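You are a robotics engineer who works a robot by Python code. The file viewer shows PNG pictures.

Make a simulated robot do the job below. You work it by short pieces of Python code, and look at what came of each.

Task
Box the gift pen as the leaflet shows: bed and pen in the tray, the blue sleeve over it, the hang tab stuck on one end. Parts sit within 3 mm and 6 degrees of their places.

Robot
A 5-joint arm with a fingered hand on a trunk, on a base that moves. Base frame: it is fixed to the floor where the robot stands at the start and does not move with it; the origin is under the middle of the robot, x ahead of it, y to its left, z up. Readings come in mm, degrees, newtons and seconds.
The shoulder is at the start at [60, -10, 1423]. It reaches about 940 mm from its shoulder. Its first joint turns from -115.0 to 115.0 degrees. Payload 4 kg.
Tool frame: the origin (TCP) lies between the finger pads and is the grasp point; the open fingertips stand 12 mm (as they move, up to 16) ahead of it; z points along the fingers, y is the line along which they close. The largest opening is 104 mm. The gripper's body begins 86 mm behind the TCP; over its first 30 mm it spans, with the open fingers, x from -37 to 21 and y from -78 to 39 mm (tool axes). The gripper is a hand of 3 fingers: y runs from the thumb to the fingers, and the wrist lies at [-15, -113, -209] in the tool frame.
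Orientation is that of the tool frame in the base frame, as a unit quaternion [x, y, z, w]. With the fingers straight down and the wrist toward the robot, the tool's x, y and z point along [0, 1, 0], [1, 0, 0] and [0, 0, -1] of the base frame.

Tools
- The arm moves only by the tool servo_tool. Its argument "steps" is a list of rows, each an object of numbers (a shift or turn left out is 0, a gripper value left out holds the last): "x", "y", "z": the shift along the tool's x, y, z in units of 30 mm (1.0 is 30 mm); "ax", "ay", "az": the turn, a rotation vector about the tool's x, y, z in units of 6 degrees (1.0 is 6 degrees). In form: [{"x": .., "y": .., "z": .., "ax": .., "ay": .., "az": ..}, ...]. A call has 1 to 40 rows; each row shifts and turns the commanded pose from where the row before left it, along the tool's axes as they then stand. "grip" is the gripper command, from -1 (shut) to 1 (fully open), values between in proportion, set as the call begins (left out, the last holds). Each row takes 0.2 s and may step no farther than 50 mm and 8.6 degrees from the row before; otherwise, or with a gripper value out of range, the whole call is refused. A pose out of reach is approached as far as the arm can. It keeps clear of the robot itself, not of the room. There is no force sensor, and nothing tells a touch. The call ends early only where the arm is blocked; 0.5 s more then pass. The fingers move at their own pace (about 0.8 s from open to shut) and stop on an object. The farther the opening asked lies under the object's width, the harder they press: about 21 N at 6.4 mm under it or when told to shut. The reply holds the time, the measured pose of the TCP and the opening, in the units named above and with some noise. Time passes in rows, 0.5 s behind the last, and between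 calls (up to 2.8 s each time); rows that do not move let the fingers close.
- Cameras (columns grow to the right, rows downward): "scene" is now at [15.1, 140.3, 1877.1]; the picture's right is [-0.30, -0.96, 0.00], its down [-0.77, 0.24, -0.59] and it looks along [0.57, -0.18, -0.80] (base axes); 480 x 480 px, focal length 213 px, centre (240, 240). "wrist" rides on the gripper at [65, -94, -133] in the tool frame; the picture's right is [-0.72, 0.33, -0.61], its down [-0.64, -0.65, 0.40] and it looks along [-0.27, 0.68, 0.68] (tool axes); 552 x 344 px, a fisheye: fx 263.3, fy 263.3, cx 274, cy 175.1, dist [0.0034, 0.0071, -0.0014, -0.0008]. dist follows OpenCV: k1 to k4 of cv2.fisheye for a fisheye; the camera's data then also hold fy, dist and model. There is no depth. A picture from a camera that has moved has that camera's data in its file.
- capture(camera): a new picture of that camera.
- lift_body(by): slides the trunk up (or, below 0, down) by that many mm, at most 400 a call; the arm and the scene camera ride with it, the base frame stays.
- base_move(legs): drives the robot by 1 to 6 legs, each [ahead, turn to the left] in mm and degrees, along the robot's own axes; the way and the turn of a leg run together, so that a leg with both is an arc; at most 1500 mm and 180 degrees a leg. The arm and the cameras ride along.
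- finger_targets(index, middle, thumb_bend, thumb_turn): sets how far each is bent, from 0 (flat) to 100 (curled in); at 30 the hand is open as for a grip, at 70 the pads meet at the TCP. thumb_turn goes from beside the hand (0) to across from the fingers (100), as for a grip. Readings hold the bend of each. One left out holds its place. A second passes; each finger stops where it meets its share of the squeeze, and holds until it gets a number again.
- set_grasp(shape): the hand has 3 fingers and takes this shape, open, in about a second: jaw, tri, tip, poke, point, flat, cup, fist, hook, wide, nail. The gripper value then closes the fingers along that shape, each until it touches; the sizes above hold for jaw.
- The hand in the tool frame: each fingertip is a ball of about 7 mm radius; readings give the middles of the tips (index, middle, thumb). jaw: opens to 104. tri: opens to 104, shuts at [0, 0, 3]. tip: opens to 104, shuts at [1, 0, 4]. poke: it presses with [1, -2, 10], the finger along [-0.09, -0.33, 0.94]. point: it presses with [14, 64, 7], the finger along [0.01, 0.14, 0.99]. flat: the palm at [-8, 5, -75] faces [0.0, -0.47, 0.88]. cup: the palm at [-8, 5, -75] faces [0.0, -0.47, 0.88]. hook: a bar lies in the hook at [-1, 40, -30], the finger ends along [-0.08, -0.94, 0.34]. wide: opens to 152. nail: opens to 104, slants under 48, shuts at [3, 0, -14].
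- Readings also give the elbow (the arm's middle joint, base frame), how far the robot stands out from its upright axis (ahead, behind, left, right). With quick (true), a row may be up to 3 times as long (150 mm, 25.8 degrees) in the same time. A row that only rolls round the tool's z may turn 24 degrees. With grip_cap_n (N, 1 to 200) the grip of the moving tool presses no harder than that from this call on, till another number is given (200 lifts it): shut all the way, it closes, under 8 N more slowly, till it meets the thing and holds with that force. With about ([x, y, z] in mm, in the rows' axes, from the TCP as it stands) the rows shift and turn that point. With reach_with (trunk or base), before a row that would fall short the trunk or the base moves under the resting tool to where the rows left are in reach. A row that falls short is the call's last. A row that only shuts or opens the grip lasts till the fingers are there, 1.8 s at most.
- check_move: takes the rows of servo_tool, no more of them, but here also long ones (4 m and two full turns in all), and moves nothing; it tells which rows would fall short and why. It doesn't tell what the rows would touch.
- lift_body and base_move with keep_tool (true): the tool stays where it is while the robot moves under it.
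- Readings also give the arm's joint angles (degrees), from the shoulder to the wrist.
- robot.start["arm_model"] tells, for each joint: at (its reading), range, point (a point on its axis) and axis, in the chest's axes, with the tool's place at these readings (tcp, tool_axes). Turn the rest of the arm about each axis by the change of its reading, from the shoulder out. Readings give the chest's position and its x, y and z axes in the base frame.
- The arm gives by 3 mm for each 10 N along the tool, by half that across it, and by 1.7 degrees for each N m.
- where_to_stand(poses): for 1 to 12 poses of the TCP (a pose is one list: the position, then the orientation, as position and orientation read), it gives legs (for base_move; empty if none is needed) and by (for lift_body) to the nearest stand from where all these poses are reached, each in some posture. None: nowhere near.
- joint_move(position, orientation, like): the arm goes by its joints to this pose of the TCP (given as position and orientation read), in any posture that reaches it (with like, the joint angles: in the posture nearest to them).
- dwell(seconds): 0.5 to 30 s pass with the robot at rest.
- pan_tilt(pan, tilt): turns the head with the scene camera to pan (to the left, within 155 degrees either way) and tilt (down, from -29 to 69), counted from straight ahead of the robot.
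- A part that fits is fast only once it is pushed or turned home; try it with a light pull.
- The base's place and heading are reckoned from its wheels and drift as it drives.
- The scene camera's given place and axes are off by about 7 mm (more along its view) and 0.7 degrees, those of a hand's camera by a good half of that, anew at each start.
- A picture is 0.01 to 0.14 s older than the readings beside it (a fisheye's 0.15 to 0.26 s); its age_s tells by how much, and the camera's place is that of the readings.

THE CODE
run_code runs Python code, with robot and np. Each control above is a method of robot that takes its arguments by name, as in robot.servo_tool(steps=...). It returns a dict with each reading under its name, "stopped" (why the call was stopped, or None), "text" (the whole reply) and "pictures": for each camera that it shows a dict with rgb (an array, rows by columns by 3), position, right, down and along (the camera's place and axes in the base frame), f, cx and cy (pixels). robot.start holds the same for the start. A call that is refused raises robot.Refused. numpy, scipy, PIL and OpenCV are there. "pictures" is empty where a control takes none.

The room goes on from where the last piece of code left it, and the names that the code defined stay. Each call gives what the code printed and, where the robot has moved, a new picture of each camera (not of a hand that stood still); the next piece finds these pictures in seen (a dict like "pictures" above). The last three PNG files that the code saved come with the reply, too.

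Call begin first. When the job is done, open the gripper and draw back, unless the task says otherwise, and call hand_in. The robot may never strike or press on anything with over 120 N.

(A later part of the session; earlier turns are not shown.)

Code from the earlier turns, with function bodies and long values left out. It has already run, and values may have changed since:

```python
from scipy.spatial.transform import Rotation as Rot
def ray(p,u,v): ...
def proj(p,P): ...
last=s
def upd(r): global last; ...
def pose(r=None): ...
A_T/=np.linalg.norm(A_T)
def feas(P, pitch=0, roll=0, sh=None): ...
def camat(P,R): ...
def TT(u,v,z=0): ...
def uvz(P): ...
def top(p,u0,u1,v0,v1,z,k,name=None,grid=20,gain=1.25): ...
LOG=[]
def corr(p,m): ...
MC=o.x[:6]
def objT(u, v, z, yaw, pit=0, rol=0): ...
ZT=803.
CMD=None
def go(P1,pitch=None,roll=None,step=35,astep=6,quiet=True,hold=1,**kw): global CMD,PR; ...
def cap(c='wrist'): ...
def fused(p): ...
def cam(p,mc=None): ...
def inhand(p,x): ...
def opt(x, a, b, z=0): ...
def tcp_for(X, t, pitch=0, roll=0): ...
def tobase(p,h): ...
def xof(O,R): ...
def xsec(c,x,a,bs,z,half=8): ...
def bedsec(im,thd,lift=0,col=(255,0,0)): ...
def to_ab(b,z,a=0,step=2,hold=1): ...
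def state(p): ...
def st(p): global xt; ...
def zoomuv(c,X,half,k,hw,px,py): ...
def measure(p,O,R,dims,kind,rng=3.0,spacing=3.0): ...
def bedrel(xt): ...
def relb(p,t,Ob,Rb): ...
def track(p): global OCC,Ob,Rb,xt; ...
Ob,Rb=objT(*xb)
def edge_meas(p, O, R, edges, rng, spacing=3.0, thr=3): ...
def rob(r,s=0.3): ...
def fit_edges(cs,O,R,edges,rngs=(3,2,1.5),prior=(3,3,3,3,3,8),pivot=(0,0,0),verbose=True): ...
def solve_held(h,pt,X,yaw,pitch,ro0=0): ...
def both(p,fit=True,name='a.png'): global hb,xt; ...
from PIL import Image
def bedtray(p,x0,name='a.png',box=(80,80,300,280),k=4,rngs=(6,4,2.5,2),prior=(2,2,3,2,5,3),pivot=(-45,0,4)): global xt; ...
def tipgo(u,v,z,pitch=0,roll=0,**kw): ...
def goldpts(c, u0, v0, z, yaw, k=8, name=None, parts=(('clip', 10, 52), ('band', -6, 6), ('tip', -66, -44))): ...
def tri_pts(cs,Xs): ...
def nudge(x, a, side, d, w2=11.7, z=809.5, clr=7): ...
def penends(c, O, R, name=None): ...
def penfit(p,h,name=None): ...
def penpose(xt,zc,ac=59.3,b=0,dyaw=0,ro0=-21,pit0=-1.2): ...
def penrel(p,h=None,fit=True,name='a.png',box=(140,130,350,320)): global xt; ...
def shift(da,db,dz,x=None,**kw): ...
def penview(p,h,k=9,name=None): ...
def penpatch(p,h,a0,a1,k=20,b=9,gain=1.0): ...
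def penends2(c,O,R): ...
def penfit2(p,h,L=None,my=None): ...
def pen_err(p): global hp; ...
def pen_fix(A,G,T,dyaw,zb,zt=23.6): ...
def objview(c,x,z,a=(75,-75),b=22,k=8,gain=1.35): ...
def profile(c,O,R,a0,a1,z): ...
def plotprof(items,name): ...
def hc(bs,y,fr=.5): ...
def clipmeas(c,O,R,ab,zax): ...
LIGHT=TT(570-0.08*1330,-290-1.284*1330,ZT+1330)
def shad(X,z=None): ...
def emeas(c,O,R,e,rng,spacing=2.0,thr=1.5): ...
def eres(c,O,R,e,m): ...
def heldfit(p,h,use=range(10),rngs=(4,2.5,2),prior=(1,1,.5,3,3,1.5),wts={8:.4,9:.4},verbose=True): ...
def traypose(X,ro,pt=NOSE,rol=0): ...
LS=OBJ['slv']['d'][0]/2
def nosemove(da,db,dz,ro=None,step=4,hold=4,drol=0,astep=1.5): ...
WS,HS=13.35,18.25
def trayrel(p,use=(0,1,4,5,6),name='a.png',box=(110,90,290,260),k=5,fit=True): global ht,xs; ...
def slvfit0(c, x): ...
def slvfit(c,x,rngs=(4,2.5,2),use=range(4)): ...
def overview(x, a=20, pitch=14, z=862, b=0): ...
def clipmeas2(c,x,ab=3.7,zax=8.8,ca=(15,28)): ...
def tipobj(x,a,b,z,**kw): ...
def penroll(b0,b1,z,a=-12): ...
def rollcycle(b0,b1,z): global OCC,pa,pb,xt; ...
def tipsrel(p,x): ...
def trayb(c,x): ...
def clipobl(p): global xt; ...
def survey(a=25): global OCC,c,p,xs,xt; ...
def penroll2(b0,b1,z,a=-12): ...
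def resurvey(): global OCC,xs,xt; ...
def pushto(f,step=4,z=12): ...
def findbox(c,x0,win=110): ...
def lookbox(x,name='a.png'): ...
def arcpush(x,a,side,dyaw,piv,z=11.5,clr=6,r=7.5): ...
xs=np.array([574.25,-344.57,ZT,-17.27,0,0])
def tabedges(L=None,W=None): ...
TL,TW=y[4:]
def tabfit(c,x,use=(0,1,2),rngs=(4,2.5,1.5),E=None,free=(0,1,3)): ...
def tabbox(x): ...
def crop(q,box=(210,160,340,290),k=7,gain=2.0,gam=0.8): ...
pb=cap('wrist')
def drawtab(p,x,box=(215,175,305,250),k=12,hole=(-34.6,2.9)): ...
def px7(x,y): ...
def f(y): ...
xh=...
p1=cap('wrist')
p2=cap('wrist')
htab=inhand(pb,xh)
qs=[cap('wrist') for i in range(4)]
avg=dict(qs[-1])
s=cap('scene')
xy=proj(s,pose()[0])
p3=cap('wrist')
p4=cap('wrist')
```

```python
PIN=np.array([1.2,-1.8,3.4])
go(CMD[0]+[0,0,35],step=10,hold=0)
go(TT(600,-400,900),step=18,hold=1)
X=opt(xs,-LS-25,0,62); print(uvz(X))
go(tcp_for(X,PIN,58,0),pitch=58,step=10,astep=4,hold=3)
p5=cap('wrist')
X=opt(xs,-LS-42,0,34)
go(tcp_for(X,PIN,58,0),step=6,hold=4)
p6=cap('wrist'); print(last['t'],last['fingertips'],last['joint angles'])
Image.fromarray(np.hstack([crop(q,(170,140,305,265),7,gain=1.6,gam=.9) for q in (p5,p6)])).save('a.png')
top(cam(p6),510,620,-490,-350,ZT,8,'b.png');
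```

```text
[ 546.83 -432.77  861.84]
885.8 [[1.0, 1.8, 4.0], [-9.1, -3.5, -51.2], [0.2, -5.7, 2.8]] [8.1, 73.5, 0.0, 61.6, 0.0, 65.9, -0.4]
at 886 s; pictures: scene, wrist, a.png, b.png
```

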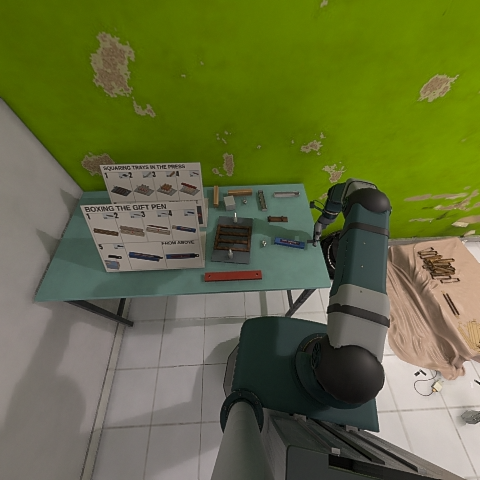

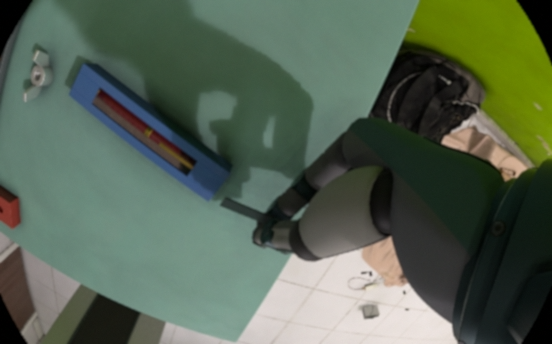

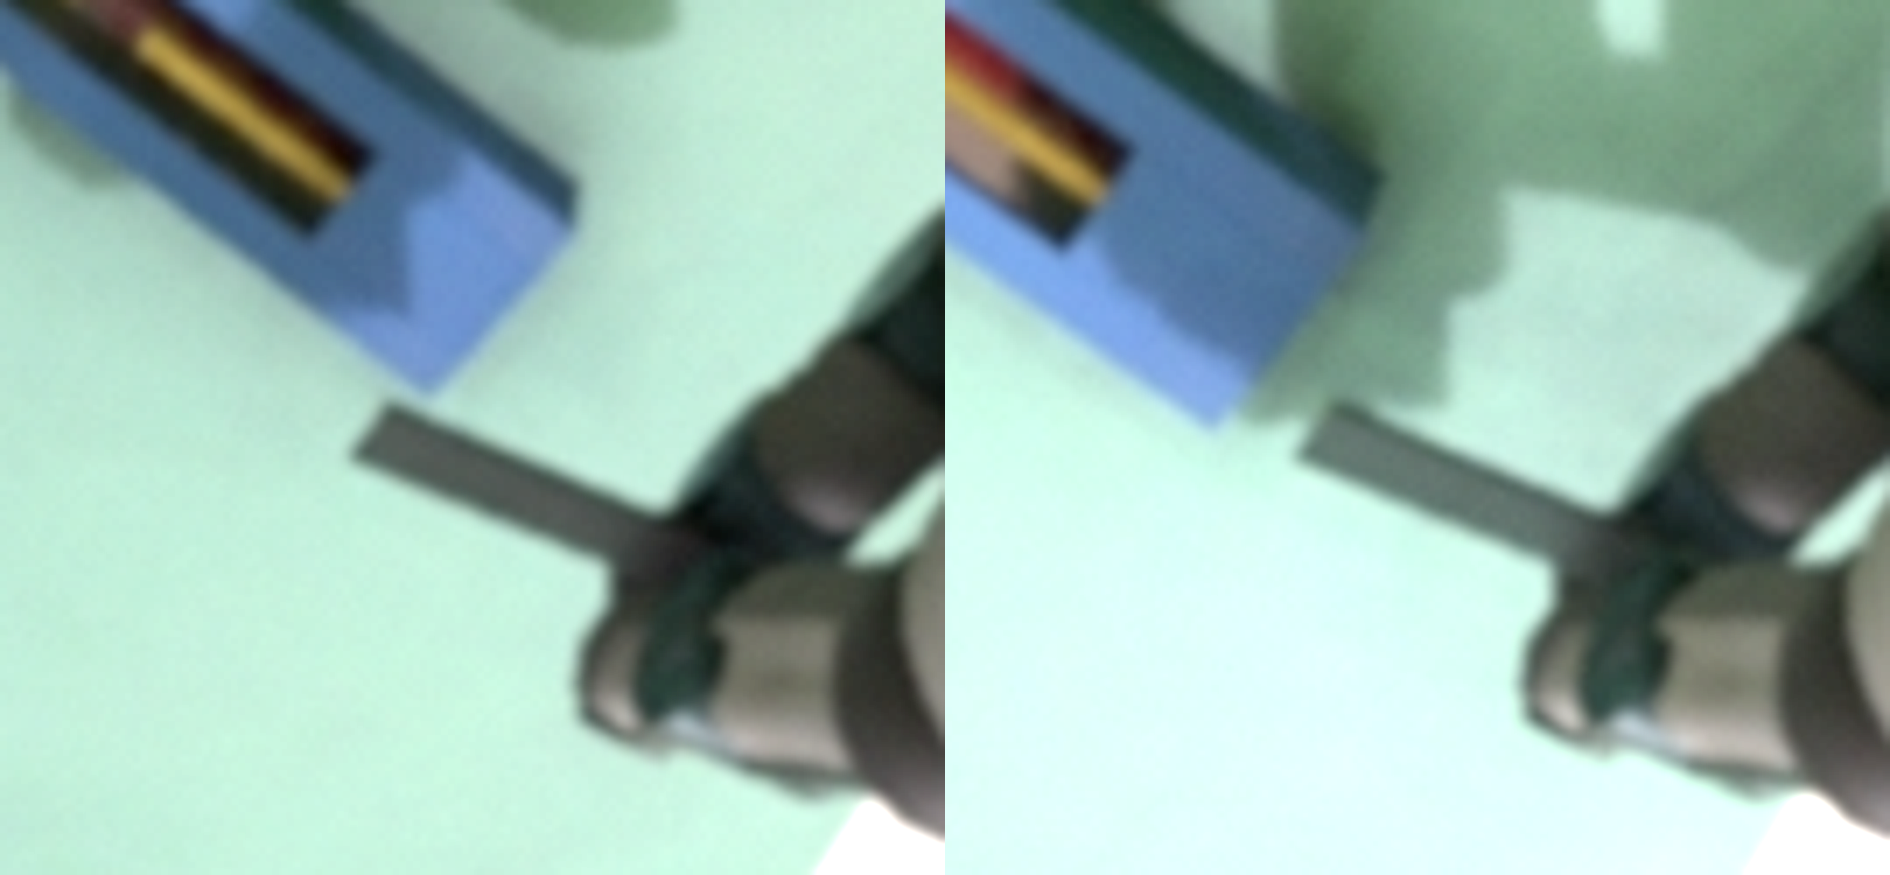

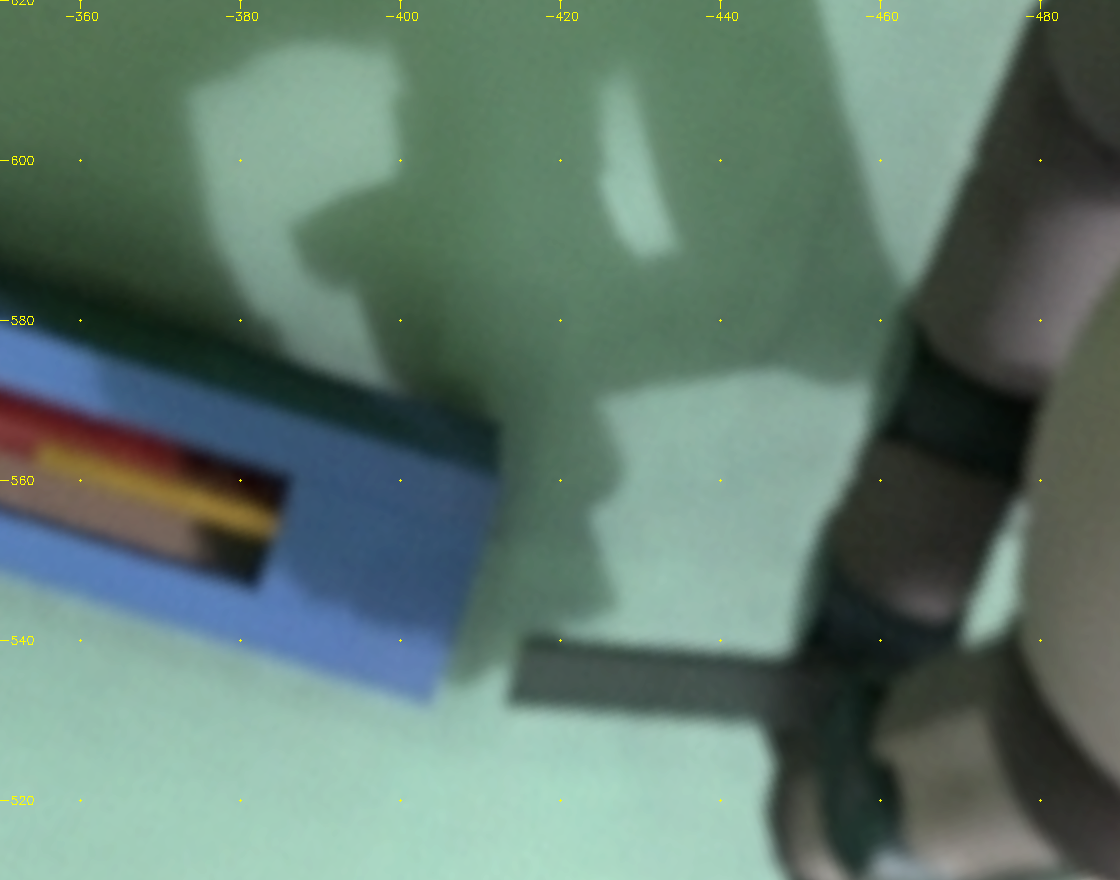

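```python
import inspect
p7=cap('wrist'); s7=cap('scene')
from PIL import Image
Image.fromarray(p7['rgb']).resize((1104,688),Image.LANCZOS).save('w.png')
crop(p7,box=(190,140,370,290),k=6).save('a.png') if hasattr(crop(p7),'save') else print(type(crop(p7)))
Image.fromarray(s7['rgb']).resize((960,960),Image.LANCZOS).save('s.png')
print(p7['position'],p7['right'],p7['down'],p7['along'])
```

```text
<class 'numpy.ndarray'>
[751.4 -44.2 982.2] [ 0.78 -0.63  0.05] [-0.6  -0.72  0.34] [-0.18 -0.29 -0.94]
at 886 s; pictures: w.png, s.png
```

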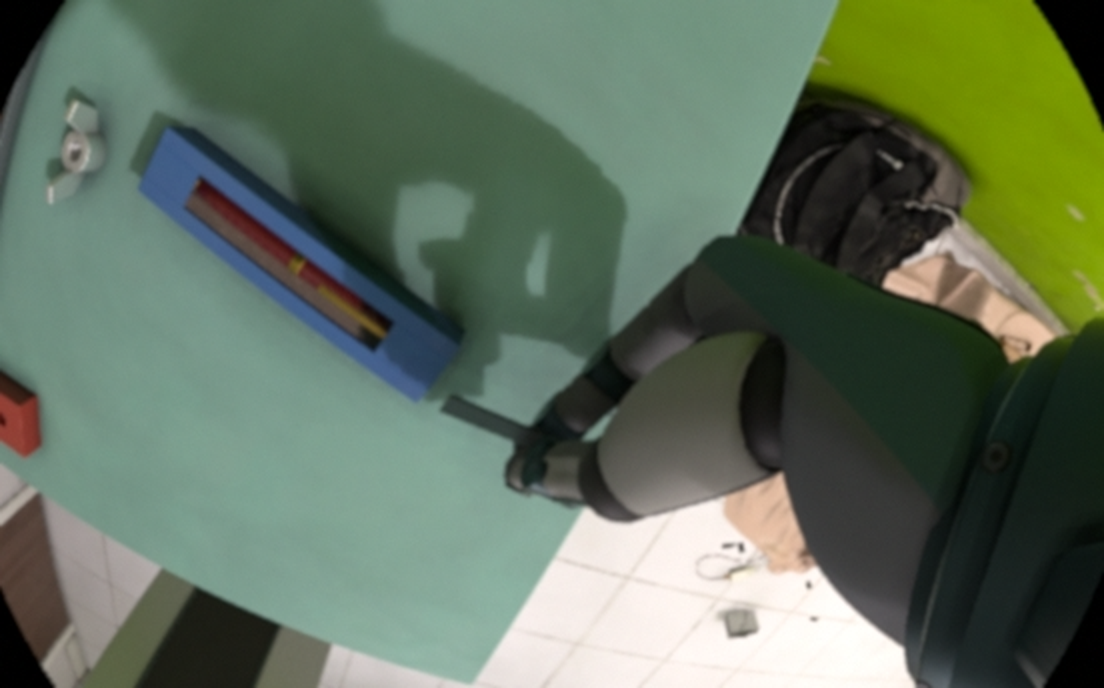

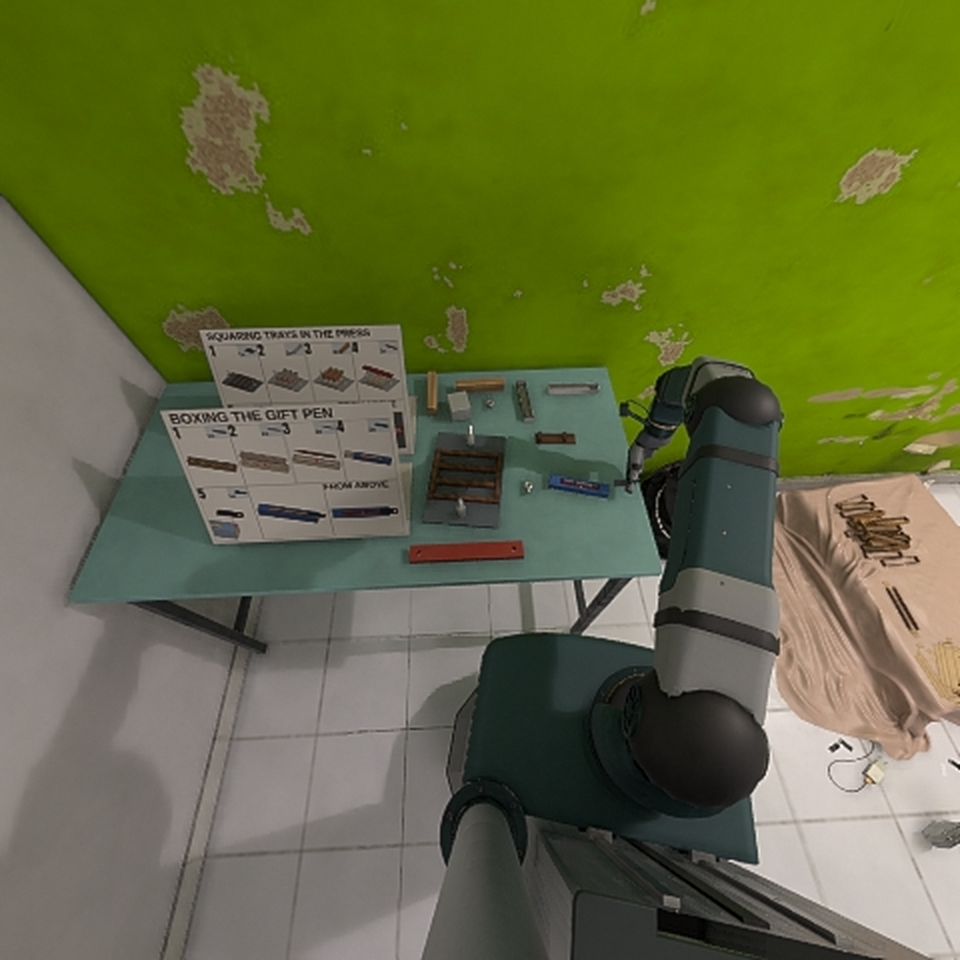

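```python
Image.fromarray(crop(p7,box=(190,150,320,270),k=8)).save('a.png')
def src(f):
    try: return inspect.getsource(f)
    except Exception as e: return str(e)
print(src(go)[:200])
import dis
print(tabedges())
print(inhand(p7,xs))
print(CMD,PR)
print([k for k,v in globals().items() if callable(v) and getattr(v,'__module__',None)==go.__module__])
print(p7.keys())
```

```text
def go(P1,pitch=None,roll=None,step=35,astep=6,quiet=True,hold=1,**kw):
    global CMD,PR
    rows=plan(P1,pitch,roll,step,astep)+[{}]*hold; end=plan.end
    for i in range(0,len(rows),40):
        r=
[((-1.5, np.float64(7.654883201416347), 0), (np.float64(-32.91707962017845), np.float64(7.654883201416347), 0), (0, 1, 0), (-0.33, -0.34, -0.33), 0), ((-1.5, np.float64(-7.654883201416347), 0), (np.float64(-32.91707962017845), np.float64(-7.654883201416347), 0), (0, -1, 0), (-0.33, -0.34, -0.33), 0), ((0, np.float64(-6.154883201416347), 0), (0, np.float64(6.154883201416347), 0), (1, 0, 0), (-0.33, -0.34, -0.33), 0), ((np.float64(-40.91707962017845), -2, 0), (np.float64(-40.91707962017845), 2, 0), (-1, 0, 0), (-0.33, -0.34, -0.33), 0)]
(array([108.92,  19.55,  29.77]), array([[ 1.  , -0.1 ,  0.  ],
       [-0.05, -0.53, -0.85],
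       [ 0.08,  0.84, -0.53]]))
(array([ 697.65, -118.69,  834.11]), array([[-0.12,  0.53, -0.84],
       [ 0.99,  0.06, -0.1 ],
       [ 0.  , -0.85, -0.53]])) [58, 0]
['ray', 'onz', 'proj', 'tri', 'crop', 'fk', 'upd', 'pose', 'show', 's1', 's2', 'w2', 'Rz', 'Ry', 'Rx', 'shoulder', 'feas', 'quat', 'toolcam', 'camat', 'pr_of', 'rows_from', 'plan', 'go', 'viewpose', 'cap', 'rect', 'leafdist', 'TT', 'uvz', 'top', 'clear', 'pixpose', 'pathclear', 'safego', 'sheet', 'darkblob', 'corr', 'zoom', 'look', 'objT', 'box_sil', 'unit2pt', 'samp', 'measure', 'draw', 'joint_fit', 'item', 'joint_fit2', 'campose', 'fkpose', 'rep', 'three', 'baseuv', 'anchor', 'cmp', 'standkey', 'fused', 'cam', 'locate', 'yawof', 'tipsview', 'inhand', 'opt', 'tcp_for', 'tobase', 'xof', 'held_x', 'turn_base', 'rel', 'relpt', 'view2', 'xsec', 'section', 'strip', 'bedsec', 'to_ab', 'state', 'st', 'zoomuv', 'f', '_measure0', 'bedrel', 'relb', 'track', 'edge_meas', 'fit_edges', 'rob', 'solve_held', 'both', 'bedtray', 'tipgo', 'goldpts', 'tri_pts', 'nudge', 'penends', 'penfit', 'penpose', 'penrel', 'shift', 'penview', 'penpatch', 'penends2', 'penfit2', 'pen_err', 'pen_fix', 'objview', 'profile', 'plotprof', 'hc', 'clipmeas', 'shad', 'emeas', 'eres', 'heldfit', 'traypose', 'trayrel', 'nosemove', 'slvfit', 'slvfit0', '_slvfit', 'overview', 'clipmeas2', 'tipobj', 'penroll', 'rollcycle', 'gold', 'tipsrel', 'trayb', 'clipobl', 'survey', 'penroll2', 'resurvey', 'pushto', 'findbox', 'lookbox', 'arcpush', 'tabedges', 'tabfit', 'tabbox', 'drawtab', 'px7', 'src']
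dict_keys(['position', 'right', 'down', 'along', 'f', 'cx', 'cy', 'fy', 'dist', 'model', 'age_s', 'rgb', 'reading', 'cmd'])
at 886 s; pictures: a.png
```

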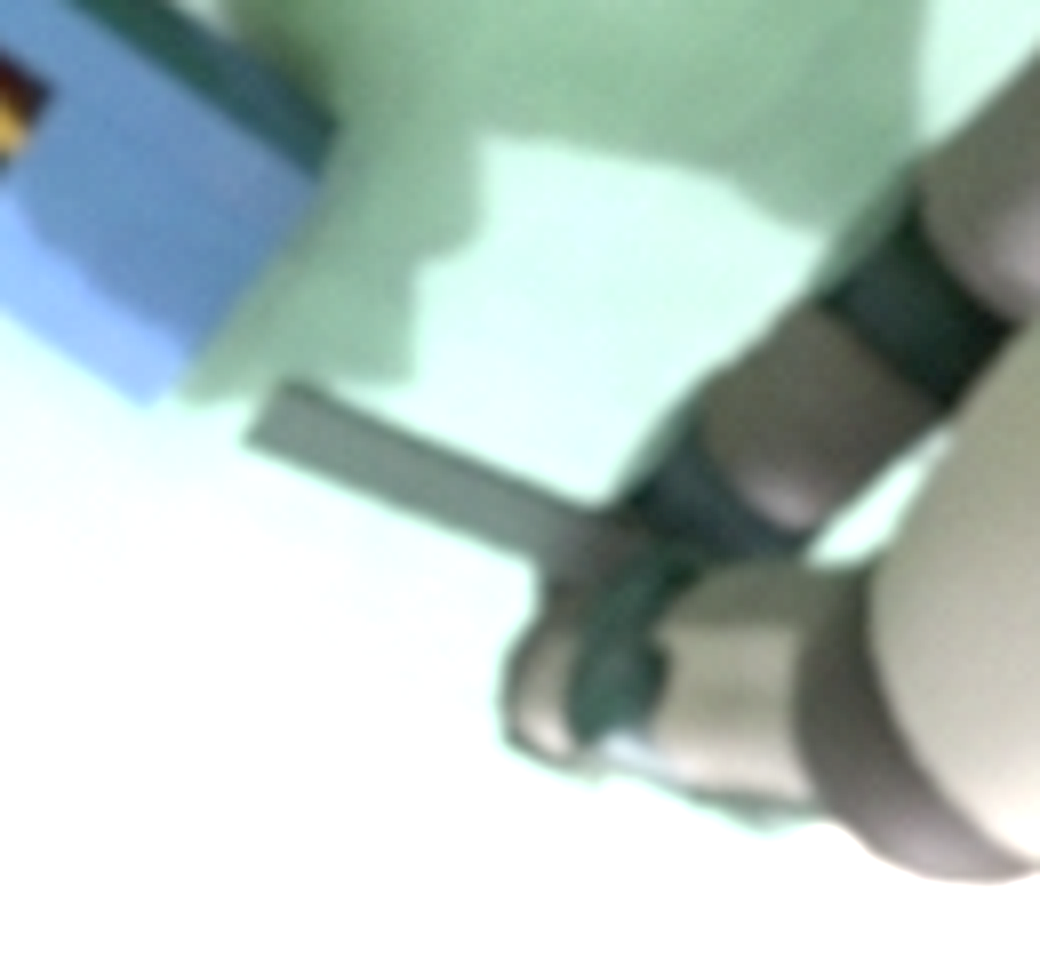

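```python
from scipy.ndimage import map_coordinates
from scipy.optimize import least_squares
from scipy.spatial import ConvexHull
from PIL import ImageDraw
def capn(n=4):
    ps=[cap('wrist') for i in range(n)]
    p=dict(ps[-1]); p['rgb']=np.mean([q['rgb'].astype(float) for q in ps],0).round().astype(np.uint8); p['rgbf']=np.mean([q['rgb'].astype(float) for q in ps],0)
    return p
def toolc(p):
    q=camat(np.zeros(3),np.eye(3)); q['rgb']=p['rgb']; return corr(q,MC)
p8=capn(4); ct=toolc(p8)
print(ct['position'],ct['right'],ct['down'],ct['along'])
print(proj(ct,PIN), proj(ct,np.array([1.0,1.8,4.0])), proj(ct,np.array([0.2,-5.7,2.8])))
def edgepts(img,a,b,n,rng=3.0,ch=None):
    # sub-pixel edge along segment a-b (pixels)
    a=np.array(a,float); b=np.array(b,float); d=(b-a)/np.linalg.norm(b-a); nn=np.array([-d[1],d[0]])
    g=img.mean(2) if ch is None else img@np.array(ch)
    out=[]; s=np.arange(-rng,rng+.01,0.1)
    for t in np.linspace(0,1,n):
        c0=a+(b-a)*t
        pr=np.mean([map_coordinates(g,[c0[1]+s*nn[1]+k*d[1],c0[0]+s*nn[0]+k*d[0]],order=3) for k in(-.5,0,.5)],0)
        lo,hi=pr[:6].mean(),pr[-6:].mean(); mid=(lo+hi)/2
        i=np.where((pr[:-1]-mid)*(pr[1:]-mid)<=0)[0]
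        if len(i)==0: continue
        i=i[np.argmin(np.abs(s[i]))]; ss=s[i]+0.1*(mid-pr[i])/(pr[i+1]-pr[i])
        out.append(c0+ss*nn)
    return np.array(out)
def P8(x,y): return (190+x/8-0.5,150+y/8-0.5)
im=p8['rgbf']
eU=edgepts(im,P8(380,413),P8(570,500),14); eL=edgepts(im,P8(270,455),P8(510,555),18); eE=edgepts(im,P8(275,393),P8(253,428),5)
for e in (eU,eL,eE):
    m=e.mean(0); d=np.linalg.svd(e-m)[2][0]; print(m,np.degrees(np.arctan2(d[1],d[0]))%180,np.std((e-m)@[-d[1],d[0]]))
I=Image.fromarray(crop(p8,box=(210,180,280,250),k=14,gain=1.3)); D=ImageDraw.Draw(I)
for e in np.vstack([eU,eL,eE]):
    x,y=(e+0.5-[210,180])*14; D.ellipse([x-2,y-2,x+2,y+2],fill='red')
for X,col in ((PIN,'yellow'),([1.0,1.8,4.0],'cyan'),([0.2,-5.7,2.8],'magenta')):
    x,y=(np.array(proj(ct,np.array(X))).ravel()[:2]+0.5-[210,180])*14; D.ellipse([x-4,y-4,x+4,y+4],fill=col)
I.save('a.png')
```

```text
[  69.28  -95.64 -132.04] [-0.71  0.33 -0.62] [-0.65 -0.65  0.4 ] [-0.27  0.68  0.68]
[267.02 229.19] [268.52 225.5 ] [266.64 234.37]
[248.89 206.54] 22.598276446541036 0.04671759118456922
[238.15 212.85] 22.178875845313616 0.04604698754722391
[222.2  200.63] 124.76746044854391 0.03336528000495875
at 886 s; pictures: a.png
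```

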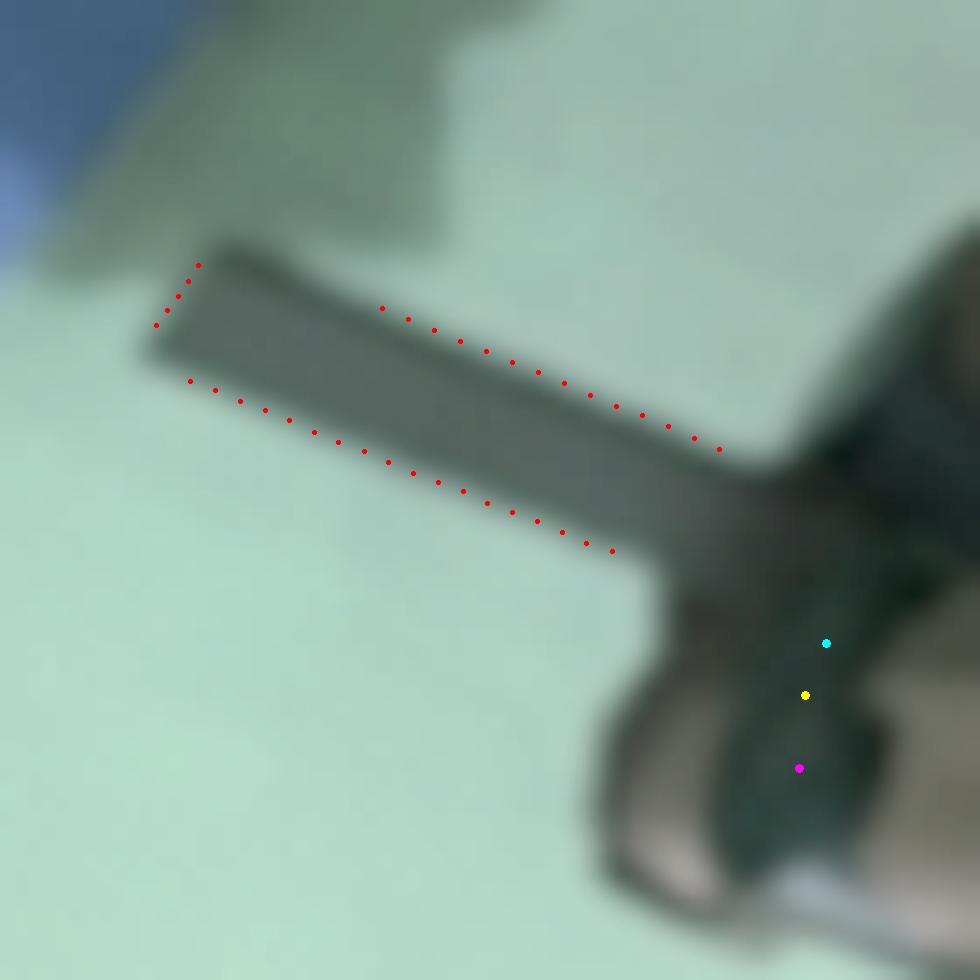

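```python
TH=1.0
def rays(c,E): return np.array([ray(c,e[0],e[1]) if False else np.ravel(ray(c,*e))[-3:] for e in E])
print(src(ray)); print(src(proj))
for q in LOG[-40:]:
    r=q['reading']; 
    if r.get('shape') in('tip','nail'): print(r['t'],r['shape'],r['finger_gap'],r['bend'],r['fingertips'])
```

```text
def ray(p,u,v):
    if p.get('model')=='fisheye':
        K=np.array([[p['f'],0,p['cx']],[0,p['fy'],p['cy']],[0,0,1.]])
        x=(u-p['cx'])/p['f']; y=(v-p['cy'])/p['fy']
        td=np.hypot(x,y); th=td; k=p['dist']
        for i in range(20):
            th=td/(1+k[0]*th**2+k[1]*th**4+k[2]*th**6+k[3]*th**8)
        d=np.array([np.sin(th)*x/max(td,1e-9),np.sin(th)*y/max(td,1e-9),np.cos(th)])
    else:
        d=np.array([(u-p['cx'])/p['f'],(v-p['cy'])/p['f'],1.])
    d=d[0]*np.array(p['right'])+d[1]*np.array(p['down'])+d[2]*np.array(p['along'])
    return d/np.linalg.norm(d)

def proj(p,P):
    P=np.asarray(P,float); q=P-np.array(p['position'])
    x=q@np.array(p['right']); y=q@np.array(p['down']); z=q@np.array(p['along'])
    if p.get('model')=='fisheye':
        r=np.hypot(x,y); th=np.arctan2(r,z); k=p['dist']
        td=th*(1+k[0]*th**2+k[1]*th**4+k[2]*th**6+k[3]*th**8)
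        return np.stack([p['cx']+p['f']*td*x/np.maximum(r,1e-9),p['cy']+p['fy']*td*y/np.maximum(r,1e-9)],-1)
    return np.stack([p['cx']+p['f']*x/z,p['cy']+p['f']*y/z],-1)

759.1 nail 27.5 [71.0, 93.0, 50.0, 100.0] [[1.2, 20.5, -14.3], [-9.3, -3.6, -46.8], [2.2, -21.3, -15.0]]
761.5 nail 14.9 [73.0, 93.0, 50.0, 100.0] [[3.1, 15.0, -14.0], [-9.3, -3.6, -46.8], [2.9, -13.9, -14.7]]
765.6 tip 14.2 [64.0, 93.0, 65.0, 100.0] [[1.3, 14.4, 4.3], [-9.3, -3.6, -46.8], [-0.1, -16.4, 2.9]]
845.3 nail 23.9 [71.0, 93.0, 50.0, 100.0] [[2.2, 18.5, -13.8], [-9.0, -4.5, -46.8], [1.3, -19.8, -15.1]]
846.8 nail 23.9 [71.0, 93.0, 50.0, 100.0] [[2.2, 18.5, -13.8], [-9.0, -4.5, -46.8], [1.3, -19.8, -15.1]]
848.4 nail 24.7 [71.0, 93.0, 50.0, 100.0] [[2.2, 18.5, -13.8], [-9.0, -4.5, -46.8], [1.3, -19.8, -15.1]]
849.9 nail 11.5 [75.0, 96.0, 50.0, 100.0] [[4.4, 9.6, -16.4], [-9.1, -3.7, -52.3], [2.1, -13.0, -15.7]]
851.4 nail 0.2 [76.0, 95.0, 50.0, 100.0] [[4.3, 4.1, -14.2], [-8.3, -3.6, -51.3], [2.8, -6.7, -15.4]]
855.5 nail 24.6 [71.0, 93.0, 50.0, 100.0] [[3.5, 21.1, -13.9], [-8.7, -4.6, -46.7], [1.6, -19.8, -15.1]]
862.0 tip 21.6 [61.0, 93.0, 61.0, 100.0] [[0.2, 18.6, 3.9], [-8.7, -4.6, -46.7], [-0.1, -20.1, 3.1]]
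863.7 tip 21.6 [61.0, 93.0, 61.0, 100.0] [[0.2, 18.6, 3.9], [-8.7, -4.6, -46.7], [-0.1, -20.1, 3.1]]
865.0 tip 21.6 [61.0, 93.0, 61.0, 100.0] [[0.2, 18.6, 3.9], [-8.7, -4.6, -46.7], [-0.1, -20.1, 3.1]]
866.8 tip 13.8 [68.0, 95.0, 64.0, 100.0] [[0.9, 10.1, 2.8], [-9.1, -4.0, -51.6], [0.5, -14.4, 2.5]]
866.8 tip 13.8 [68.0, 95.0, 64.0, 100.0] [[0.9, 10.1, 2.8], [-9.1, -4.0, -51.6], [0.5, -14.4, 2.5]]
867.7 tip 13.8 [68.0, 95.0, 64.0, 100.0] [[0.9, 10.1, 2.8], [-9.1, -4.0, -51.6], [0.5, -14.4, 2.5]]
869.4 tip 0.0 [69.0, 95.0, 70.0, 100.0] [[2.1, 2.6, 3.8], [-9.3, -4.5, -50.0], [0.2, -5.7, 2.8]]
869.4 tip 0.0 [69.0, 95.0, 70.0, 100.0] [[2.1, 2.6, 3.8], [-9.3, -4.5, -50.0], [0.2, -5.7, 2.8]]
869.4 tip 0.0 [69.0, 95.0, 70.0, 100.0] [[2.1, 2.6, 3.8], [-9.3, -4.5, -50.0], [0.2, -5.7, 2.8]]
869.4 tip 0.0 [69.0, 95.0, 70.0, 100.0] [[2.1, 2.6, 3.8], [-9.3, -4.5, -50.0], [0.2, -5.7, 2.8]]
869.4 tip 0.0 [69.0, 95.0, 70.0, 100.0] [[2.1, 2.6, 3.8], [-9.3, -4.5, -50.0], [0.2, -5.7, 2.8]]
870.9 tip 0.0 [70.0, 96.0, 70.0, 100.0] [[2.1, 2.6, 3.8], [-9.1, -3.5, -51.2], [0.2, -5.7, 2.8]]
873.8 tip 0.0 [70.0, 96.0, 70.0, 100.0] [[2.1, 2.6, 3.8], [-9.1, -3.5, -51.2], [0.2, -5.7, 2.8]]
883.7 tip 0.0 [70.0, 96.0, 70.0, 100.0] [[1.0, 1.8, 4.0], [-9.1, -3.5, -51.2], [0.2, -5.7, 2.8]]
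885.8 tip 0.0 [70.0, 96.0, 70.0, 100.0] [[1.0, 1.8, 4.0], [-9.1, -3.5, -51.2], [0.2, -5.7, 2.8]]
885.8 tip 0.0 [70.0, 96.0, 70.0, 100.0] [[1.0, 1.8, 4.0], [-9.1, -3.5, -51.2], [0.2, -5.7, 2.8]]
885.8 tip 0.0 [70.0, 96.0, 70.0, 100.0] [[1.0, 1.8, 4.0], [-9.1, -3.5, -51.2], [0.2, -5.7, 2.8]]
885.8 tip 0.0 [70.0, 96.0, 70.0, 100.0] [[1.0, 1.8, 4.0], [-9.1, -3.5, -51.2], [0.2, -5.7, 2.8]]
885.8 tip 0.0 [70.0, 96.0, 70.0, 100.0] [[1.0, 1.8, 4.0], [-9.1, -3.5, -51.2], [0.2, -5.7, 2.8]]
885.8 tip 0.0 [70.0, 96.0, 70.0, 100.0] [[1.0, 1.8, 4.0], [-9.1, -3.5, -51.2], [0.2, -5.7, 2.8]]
at 886 s; pictures: none, as the robot has not moved
```

```python
def tabR(e): # tool-frame orientation: x toward inner end, z = top face normal (toward thumb)
    B=np.array([[1,0,0],[0,0,1],[0,-1,0]],float).T   # columns: x, y(=+z tool, lower edge), z(=-y)
    return Rot.from_rotvec(np.radians([0,0,e[0]])).as_matrix()@Rot.from_rotvec(np.radians([0,e[1],0])).as_matrix()@Rot.from_rotvec(np.radians([e[2],0,0])).as_matrix()@B
def hullpx(c,O,R,th=None):
    th=TH if th is None else th
    V=np.array([[x,y,z] for x in(0,-12,-24,-36) for y in(-TW/2,TW/2) for z in(0,th)])
    return proj(c,O+V@R.T)
def sd(pts,px):
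    h=ConvexHull(px); return (pts@h.equations[:,:2].T+h.equations[:,2]).max(1)
def fit_in(c,E,dist,x0=None,bias=0.0,th=None):
    C=np.array(c['position'])
    def res(x):
        O=x[:3]; R=tabR(x[3:]); return np.r_[(sd(E,hullpx(c,O,R,th))-bias)/0.07,(np.linalg.norm(O-C)-dist)*3]
    if x0 is None: x0=np.r_[C+ray(c,222.2,200.6)*dist,-10,0,-14]
    s=least_squares(res,x0); return s.x,np.sqrt(np.mean(s.fun**2))
E=np.vstack([eU,eL,eE])
for dist in (150,154,158,162):
  for th in (0.6,1.2):
    x,r=fit_in(ct,E,dist,th=th); O=x[:3]; R=tabR(x[3:])
    lo=O+R@[0,TW/2,0]; t=(lo[0]-1.0)/R[0,0]
    print(dist,th,x.round(1),round(r,2),'lower edge at x=1:',(lo-t*R[:,0]).round(1),round(t,1))
```

```text
150 0.6 [ 40.6 -14.7  -9.1 -10.7 -14.3 -10.4] 0.69 lower edge at x=1: [  1.   -5.8 -11.6] 39.9
150 1.2 [ 40.6 -14.4  -9.2 -10.4 -14.8 -12.8] 0.7 lower edge at x=1: [  1.   -5.5 -12.2] 40.0
154 0.6 [ 39.8 -12.5  -5.8 -10.8 -14.1  -9.8] 0.68 lower edge at x=1: [ 1.  -3.8 -8. ] 39.1
154 1.2 [ 39.8 -12.3  -5.9 -10.5 -14.6 -12.2] 0.69 lower edge at x=1: [ 1.  -3.5 -8.6] 39.2
158 0.6 [ 39.1 -10.4  -2.5 -10.8 -14.   -9.1] 0.67 lower edge at x=1: [ 1.  -1.8 -4.4] 38.3
158 1.2 [ 39.1 -10.1  -2.7 -10.6 -14.5 -11.5] 0.68 lower edge at x=1: [ 1.  -1.5 -5. ] 38.4
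162 0.6 [ 38.3  -8.2   0.8 -10.9 -13.9  -8.5] 0.66 lower edge at x=1: [ 1.   0.1 -0.8] 37.5
162 1.2 [ 38.3  -8.    0.6 -10.6 -14.4 -10.9] 0.67 lower edge at x=1: [ 1.   0.5 -1.4] 37.5
at 886 s; pictures: none, as the robot has not moved
```

```python
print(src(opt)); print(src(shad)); print(LIGHT, A_T)
X=opt(xs,-LS-45,0,36)+ (TT(500,0,0)-TT(545,0,0))
print(uvz(X))
r=go(tcp_for(X,PIN,54,-25),54,-25,step=10,astep=3,hold=4)
p9=capn(4); c9=cam(p9)
Pf,Rf=fused(p9)
I=Image.fromarray(crop(p9,box=(170,140,310,270),k=8,gain=1.3)); D=ImageDraw.Draw(I)
for dist,col in ((150,'red'),(158,'yellow'),(166,'cyan')):
    x,_=fit_in(ct,E,dist); O=x[:3]; R=tabR(x[3:])
    V=[Pf+Rf@(O+R@v) for v in ([-30,TW/2,0],[0,TW/2,0],[0,-TW/2,0],[-30,-TW/2,0])]
    px=[(proj(c9,shad(v))+0.5-[170,140])*8 for v in V]
    D.line([tuple(q) for q in px],fill=col)
I.save('a.png')
```

```text
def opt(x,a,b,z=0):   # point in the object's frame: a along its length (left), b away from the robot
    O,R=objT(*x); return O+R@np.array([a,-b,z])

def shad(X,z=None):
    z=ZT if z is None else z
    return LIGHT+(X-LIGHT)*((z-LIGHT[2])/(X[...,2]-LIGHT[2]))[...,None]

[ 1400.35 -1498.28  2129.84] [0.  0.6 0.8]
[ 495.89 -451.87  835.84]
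at 889 s; pictures: scene, wrist, a.png
```

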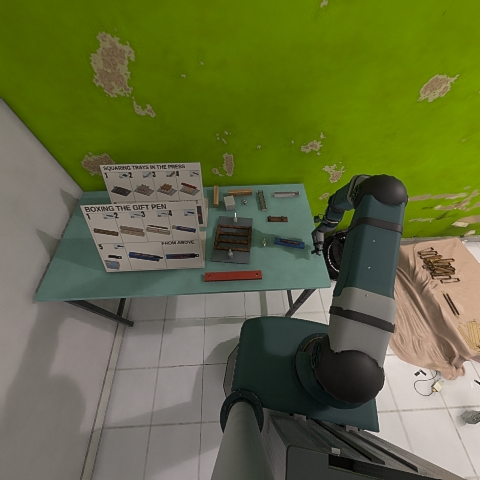

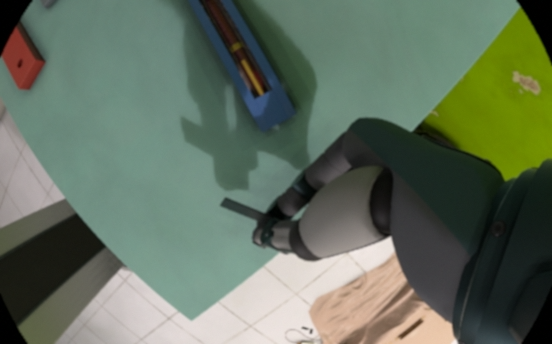

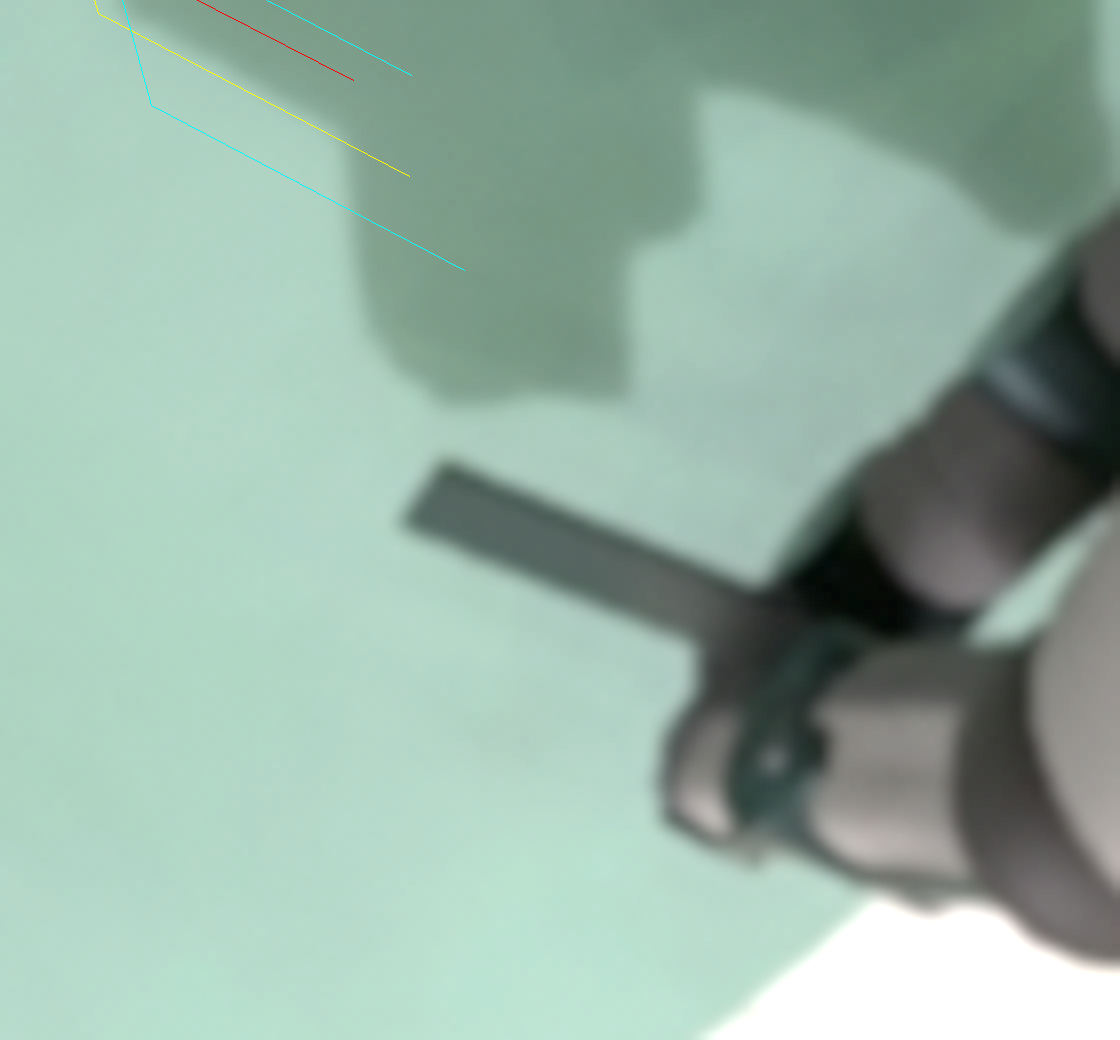

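```python
im=p9['rgbf']
eU9=edgepts(im,P8(320,385),P8(570,500),18); eL9=edgepts(im,P8(270,455),P8(510,555),18); eE9=edgepts(im,P8(277,390),P8(251,431),6,rng=2.5)
for e in (eU9,eL9,eE9):
    m=e.mean(0); d=np.linalg.svd(e-m)[2][0]; print(m,np.degrees(np.arctan2(d[1],d[0]))%180,np.std((e-m)@[-d[1],d[0]]))
E9=np.vstack([eU9,eL9,eE9]); print(sd(E9,hullpx(ct,*(lambda x:(x[:3],tabR(x[3:])))(fit_in(ct,E,156)[0]))).round(2))
bx=(160,95,290,215)
I=Image.fromarray(crop(p9,box=bx,k=8,gain=1.4)); D=ImageDraw.Draw(I)
for dist,col in ((156,'yellow'),):
    x,_=fit_in(ct,E9,dist); O=x[:3]; R=tabR(x[3:]); print(x.round(1))
    V=[Pf+Rf@(O+R@v) for v in ([-40.9,TW/2,0],[0,TW/2,0],[0,-TW/2,0],[-40.9,-TW/2,0],[-40.9,TW/2,0])]
    px=[(proj(c9,shad(v))+0.5-bx[:2])*8 for v in V]
    D.line([tuple(q) for q in px],fill=col)
for F in p9['reading']['fingertips'][::2]:
    X=Pf+Rf@np.array(F); q=(proj(c9,shad(X))+0.5-bx[:2])*8; D.ellipse([q[0]-3,q[1]-3,q[0]+3,q[1]+3],fill='red')
    l=(X-LIGHT)/np.linalg.norm(X-LIGHT); e1=np.cross(l,[0,0,1]); e1/=np.linalg.norm(e1); e2=np.cross(l,e1)
    D.line([tuple((proj(c9,shad(X+7*(np.cos(t)*e1+np.sin(t)*e2)))+0.5-bx[:2])*8) for t in np.linspace(0,6.3,40)],fill='red')
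I.save('a.png')
```

```text
[245.08 204.91] 22.104826184869978 0.04386417920933267
[238.14 212.9 ] 21.881593574852616 0.041113480167751376
[222.22 200.63] 124.56842869769982 0.029172955483768793
[ 0.   -0.06 -0.03  0.01  0.06 -0.03 -0.01 -0.01  0.03  0.1   0.1   0.13  0.12  0.11  0.17  0.15  0.08  0.05  0.23  0.08  0.1   0.19  0.17  0.1
  0.06  0.02  0.01  0.07  0.02 -0.03  0.03  0.02 -0.04 -0.04  0.   -0.08 -0.04  0.02  0.01  0.01 -0.02 -0.07]
[ 39.4 -11.4  -4.2 -10.9 -14.5 -10.7]
at 889 s; pictures: a.png
```

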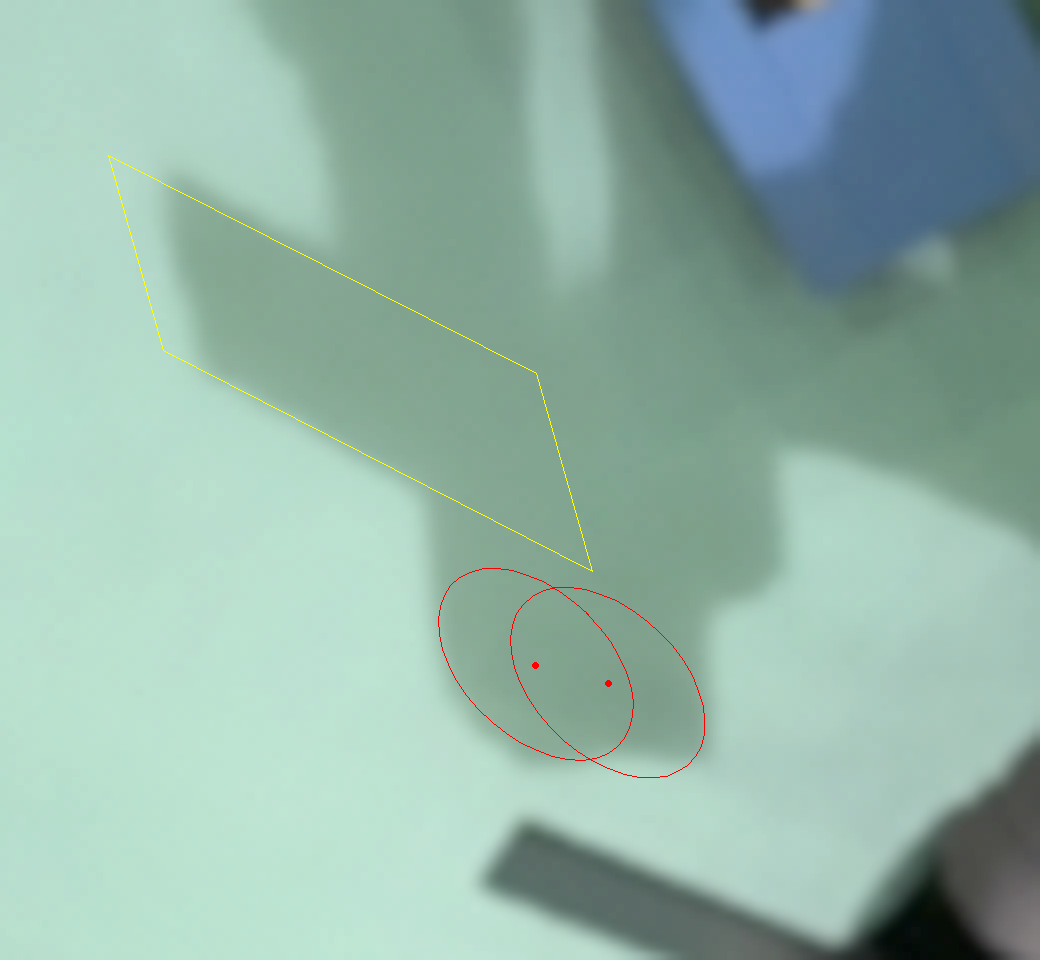

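```python
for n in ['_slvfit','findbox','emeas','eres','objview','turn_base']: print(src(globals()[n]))
xh,_=fit_in(ct,E9,156.5); HO=xh[:3]; HR=tabR(xh[3:]); print(xh)
Ob,Rb=objT(*xs)
def tabworld(P,R): return P+R@HO,R@HR
def rep_tab(O,R,x=None):
    x=xs if x is None else x; Ob,Rb=objT(*x)
    o=Rb.T@(O-Ob); r=Rb.T@R
    foot=o+r@[0,TW/2,0]; d=r[:,0]
    tilt=np.degrees(np.arctan2(r[1,2],r[2,2]))
    return dict(overlap=round(foot[0]+LS,1),b=round(-foot[1],1),z=round(foot[2]-HS,1),yaw=round(np.degrees(np.arctan2(d[1],d[0])),1),slope=round(np.degrees(np.arcsin(d[2])),1),tilt=round(tilt,1))
FOOT=HO+HR@[0,TW/2,0]
for p_ in (0,5,10,15,52):
  for ro in (10,14,18):
    P=tcp_for(opt(xs,-LS+24.3,-8,HS),FOOT,p_,ro); R=feas(P,p_,ro)
    tips=[(Rb.T@(P+R@np.array(t)-Ob)*[1,-1,1]+[LS,0,0]).round(1) for t in ([1.5,2.2,3.9],[0.2,-5.7,2.8],[0.2,30,4])]
    print(p_,ro,rep_tab(*tabworld(P,R)),tips)
```

```text
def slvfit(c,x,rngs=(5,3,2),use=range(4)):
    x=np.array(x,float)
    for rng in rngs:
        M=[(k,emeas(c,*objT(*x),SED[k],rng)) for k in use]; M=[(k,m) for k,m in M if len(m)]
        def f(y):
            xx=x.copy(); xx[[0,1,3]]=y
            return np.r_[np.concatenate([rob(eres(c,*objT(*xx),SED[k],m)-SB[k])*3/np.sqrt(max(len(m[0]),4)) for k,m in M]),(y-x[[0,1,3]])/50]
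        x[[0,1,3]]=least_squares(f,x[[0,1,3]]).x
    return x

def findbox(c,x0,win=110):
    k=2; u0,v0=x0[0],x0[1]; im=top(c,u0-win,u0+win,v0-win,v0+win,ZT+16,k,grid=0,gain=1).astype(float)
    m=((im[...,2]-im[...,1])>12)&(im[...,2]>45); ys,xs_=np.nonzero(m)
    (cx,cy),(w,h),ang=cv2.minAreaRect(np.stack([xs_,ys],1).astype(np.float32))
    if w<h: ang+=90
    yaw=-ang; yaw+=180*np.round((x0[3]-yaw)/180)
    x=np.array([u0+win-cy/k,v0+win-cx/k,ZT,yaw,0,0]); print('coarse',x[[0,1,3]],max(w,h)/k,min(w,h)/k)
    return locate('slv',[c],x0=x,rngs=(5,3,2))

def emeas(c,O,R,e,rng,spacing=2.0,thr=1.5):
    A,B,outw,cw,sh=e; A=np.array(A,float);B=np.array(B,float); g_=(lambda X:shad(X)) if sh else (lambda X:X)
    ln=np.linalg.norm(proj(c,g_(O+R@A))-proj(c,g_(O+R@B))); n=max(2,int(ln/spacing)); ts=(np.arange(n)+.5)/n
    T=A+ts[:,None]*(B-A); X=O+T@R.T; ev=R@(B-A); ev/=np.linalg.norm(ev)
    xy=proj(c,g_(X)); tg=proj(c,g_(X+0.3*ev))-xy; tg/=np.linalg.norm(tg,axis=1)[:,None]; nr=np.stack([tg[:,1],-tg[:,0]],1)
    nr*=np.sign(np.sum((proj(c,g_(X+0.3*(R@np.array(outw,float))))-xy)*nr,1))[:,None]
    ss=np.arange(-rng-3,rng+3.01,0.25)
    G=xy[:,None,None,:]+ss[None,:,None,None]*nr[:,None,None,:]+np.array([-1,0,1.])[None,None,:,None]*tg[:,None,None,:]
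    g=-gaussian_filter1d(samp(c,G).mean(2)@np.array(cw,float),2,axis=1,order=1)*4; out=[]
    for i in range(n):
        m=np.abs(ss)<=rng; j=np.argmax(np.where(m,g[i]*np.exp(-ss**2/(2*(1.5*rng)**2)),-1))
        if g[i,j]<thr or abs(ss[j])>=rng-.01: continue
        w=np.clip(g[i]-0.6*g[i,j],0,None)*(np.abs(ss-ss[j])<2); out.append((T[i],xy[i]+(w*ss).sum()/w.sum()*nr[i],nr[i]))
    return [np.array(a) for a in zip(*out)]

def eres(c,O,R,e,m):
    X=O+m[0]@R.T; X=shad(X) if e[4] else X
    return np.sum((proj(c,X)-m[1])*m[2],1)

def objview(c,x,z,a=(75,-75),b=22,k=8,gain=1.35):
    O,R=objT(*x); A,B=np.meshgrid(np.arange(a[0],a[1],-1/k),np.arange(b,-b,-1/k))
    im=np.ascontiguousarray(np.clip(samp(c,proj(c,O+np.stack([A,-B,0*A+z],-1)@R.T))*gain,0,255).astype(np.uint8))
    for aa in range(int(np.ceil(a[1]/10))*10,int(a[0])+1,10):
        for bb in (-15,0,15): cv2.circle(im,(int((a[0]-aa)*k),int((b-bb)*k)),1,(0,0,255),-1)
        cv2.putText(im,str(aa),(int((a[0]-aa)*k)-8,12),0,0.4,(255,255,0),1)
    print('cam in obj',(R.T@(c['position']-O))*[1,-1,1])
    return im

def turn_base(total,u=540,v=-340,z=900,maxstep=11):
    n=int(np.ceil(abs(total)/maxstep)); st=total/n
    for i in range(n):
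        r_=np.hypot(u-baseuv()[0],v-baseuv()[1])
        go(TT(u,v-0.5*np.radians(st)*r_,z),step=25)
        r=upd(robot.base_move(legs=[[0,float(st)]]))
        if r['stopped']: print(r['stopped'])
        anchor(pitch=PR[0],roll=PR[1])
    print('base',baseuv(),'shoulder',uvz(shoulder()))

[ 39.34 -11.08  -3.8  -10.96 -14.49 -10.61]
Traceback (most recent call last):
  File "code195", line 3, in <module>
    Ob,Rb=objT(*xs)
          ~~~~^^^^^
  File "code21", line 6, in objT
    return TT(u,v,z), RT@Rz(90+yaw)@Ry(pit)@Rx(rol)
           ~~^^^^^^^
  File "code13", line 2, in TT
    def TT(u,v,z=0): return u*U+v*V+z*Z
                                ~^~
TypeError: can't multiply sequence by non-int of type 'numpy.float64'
at 889 s; pictures: none, as the robot has not moved
```

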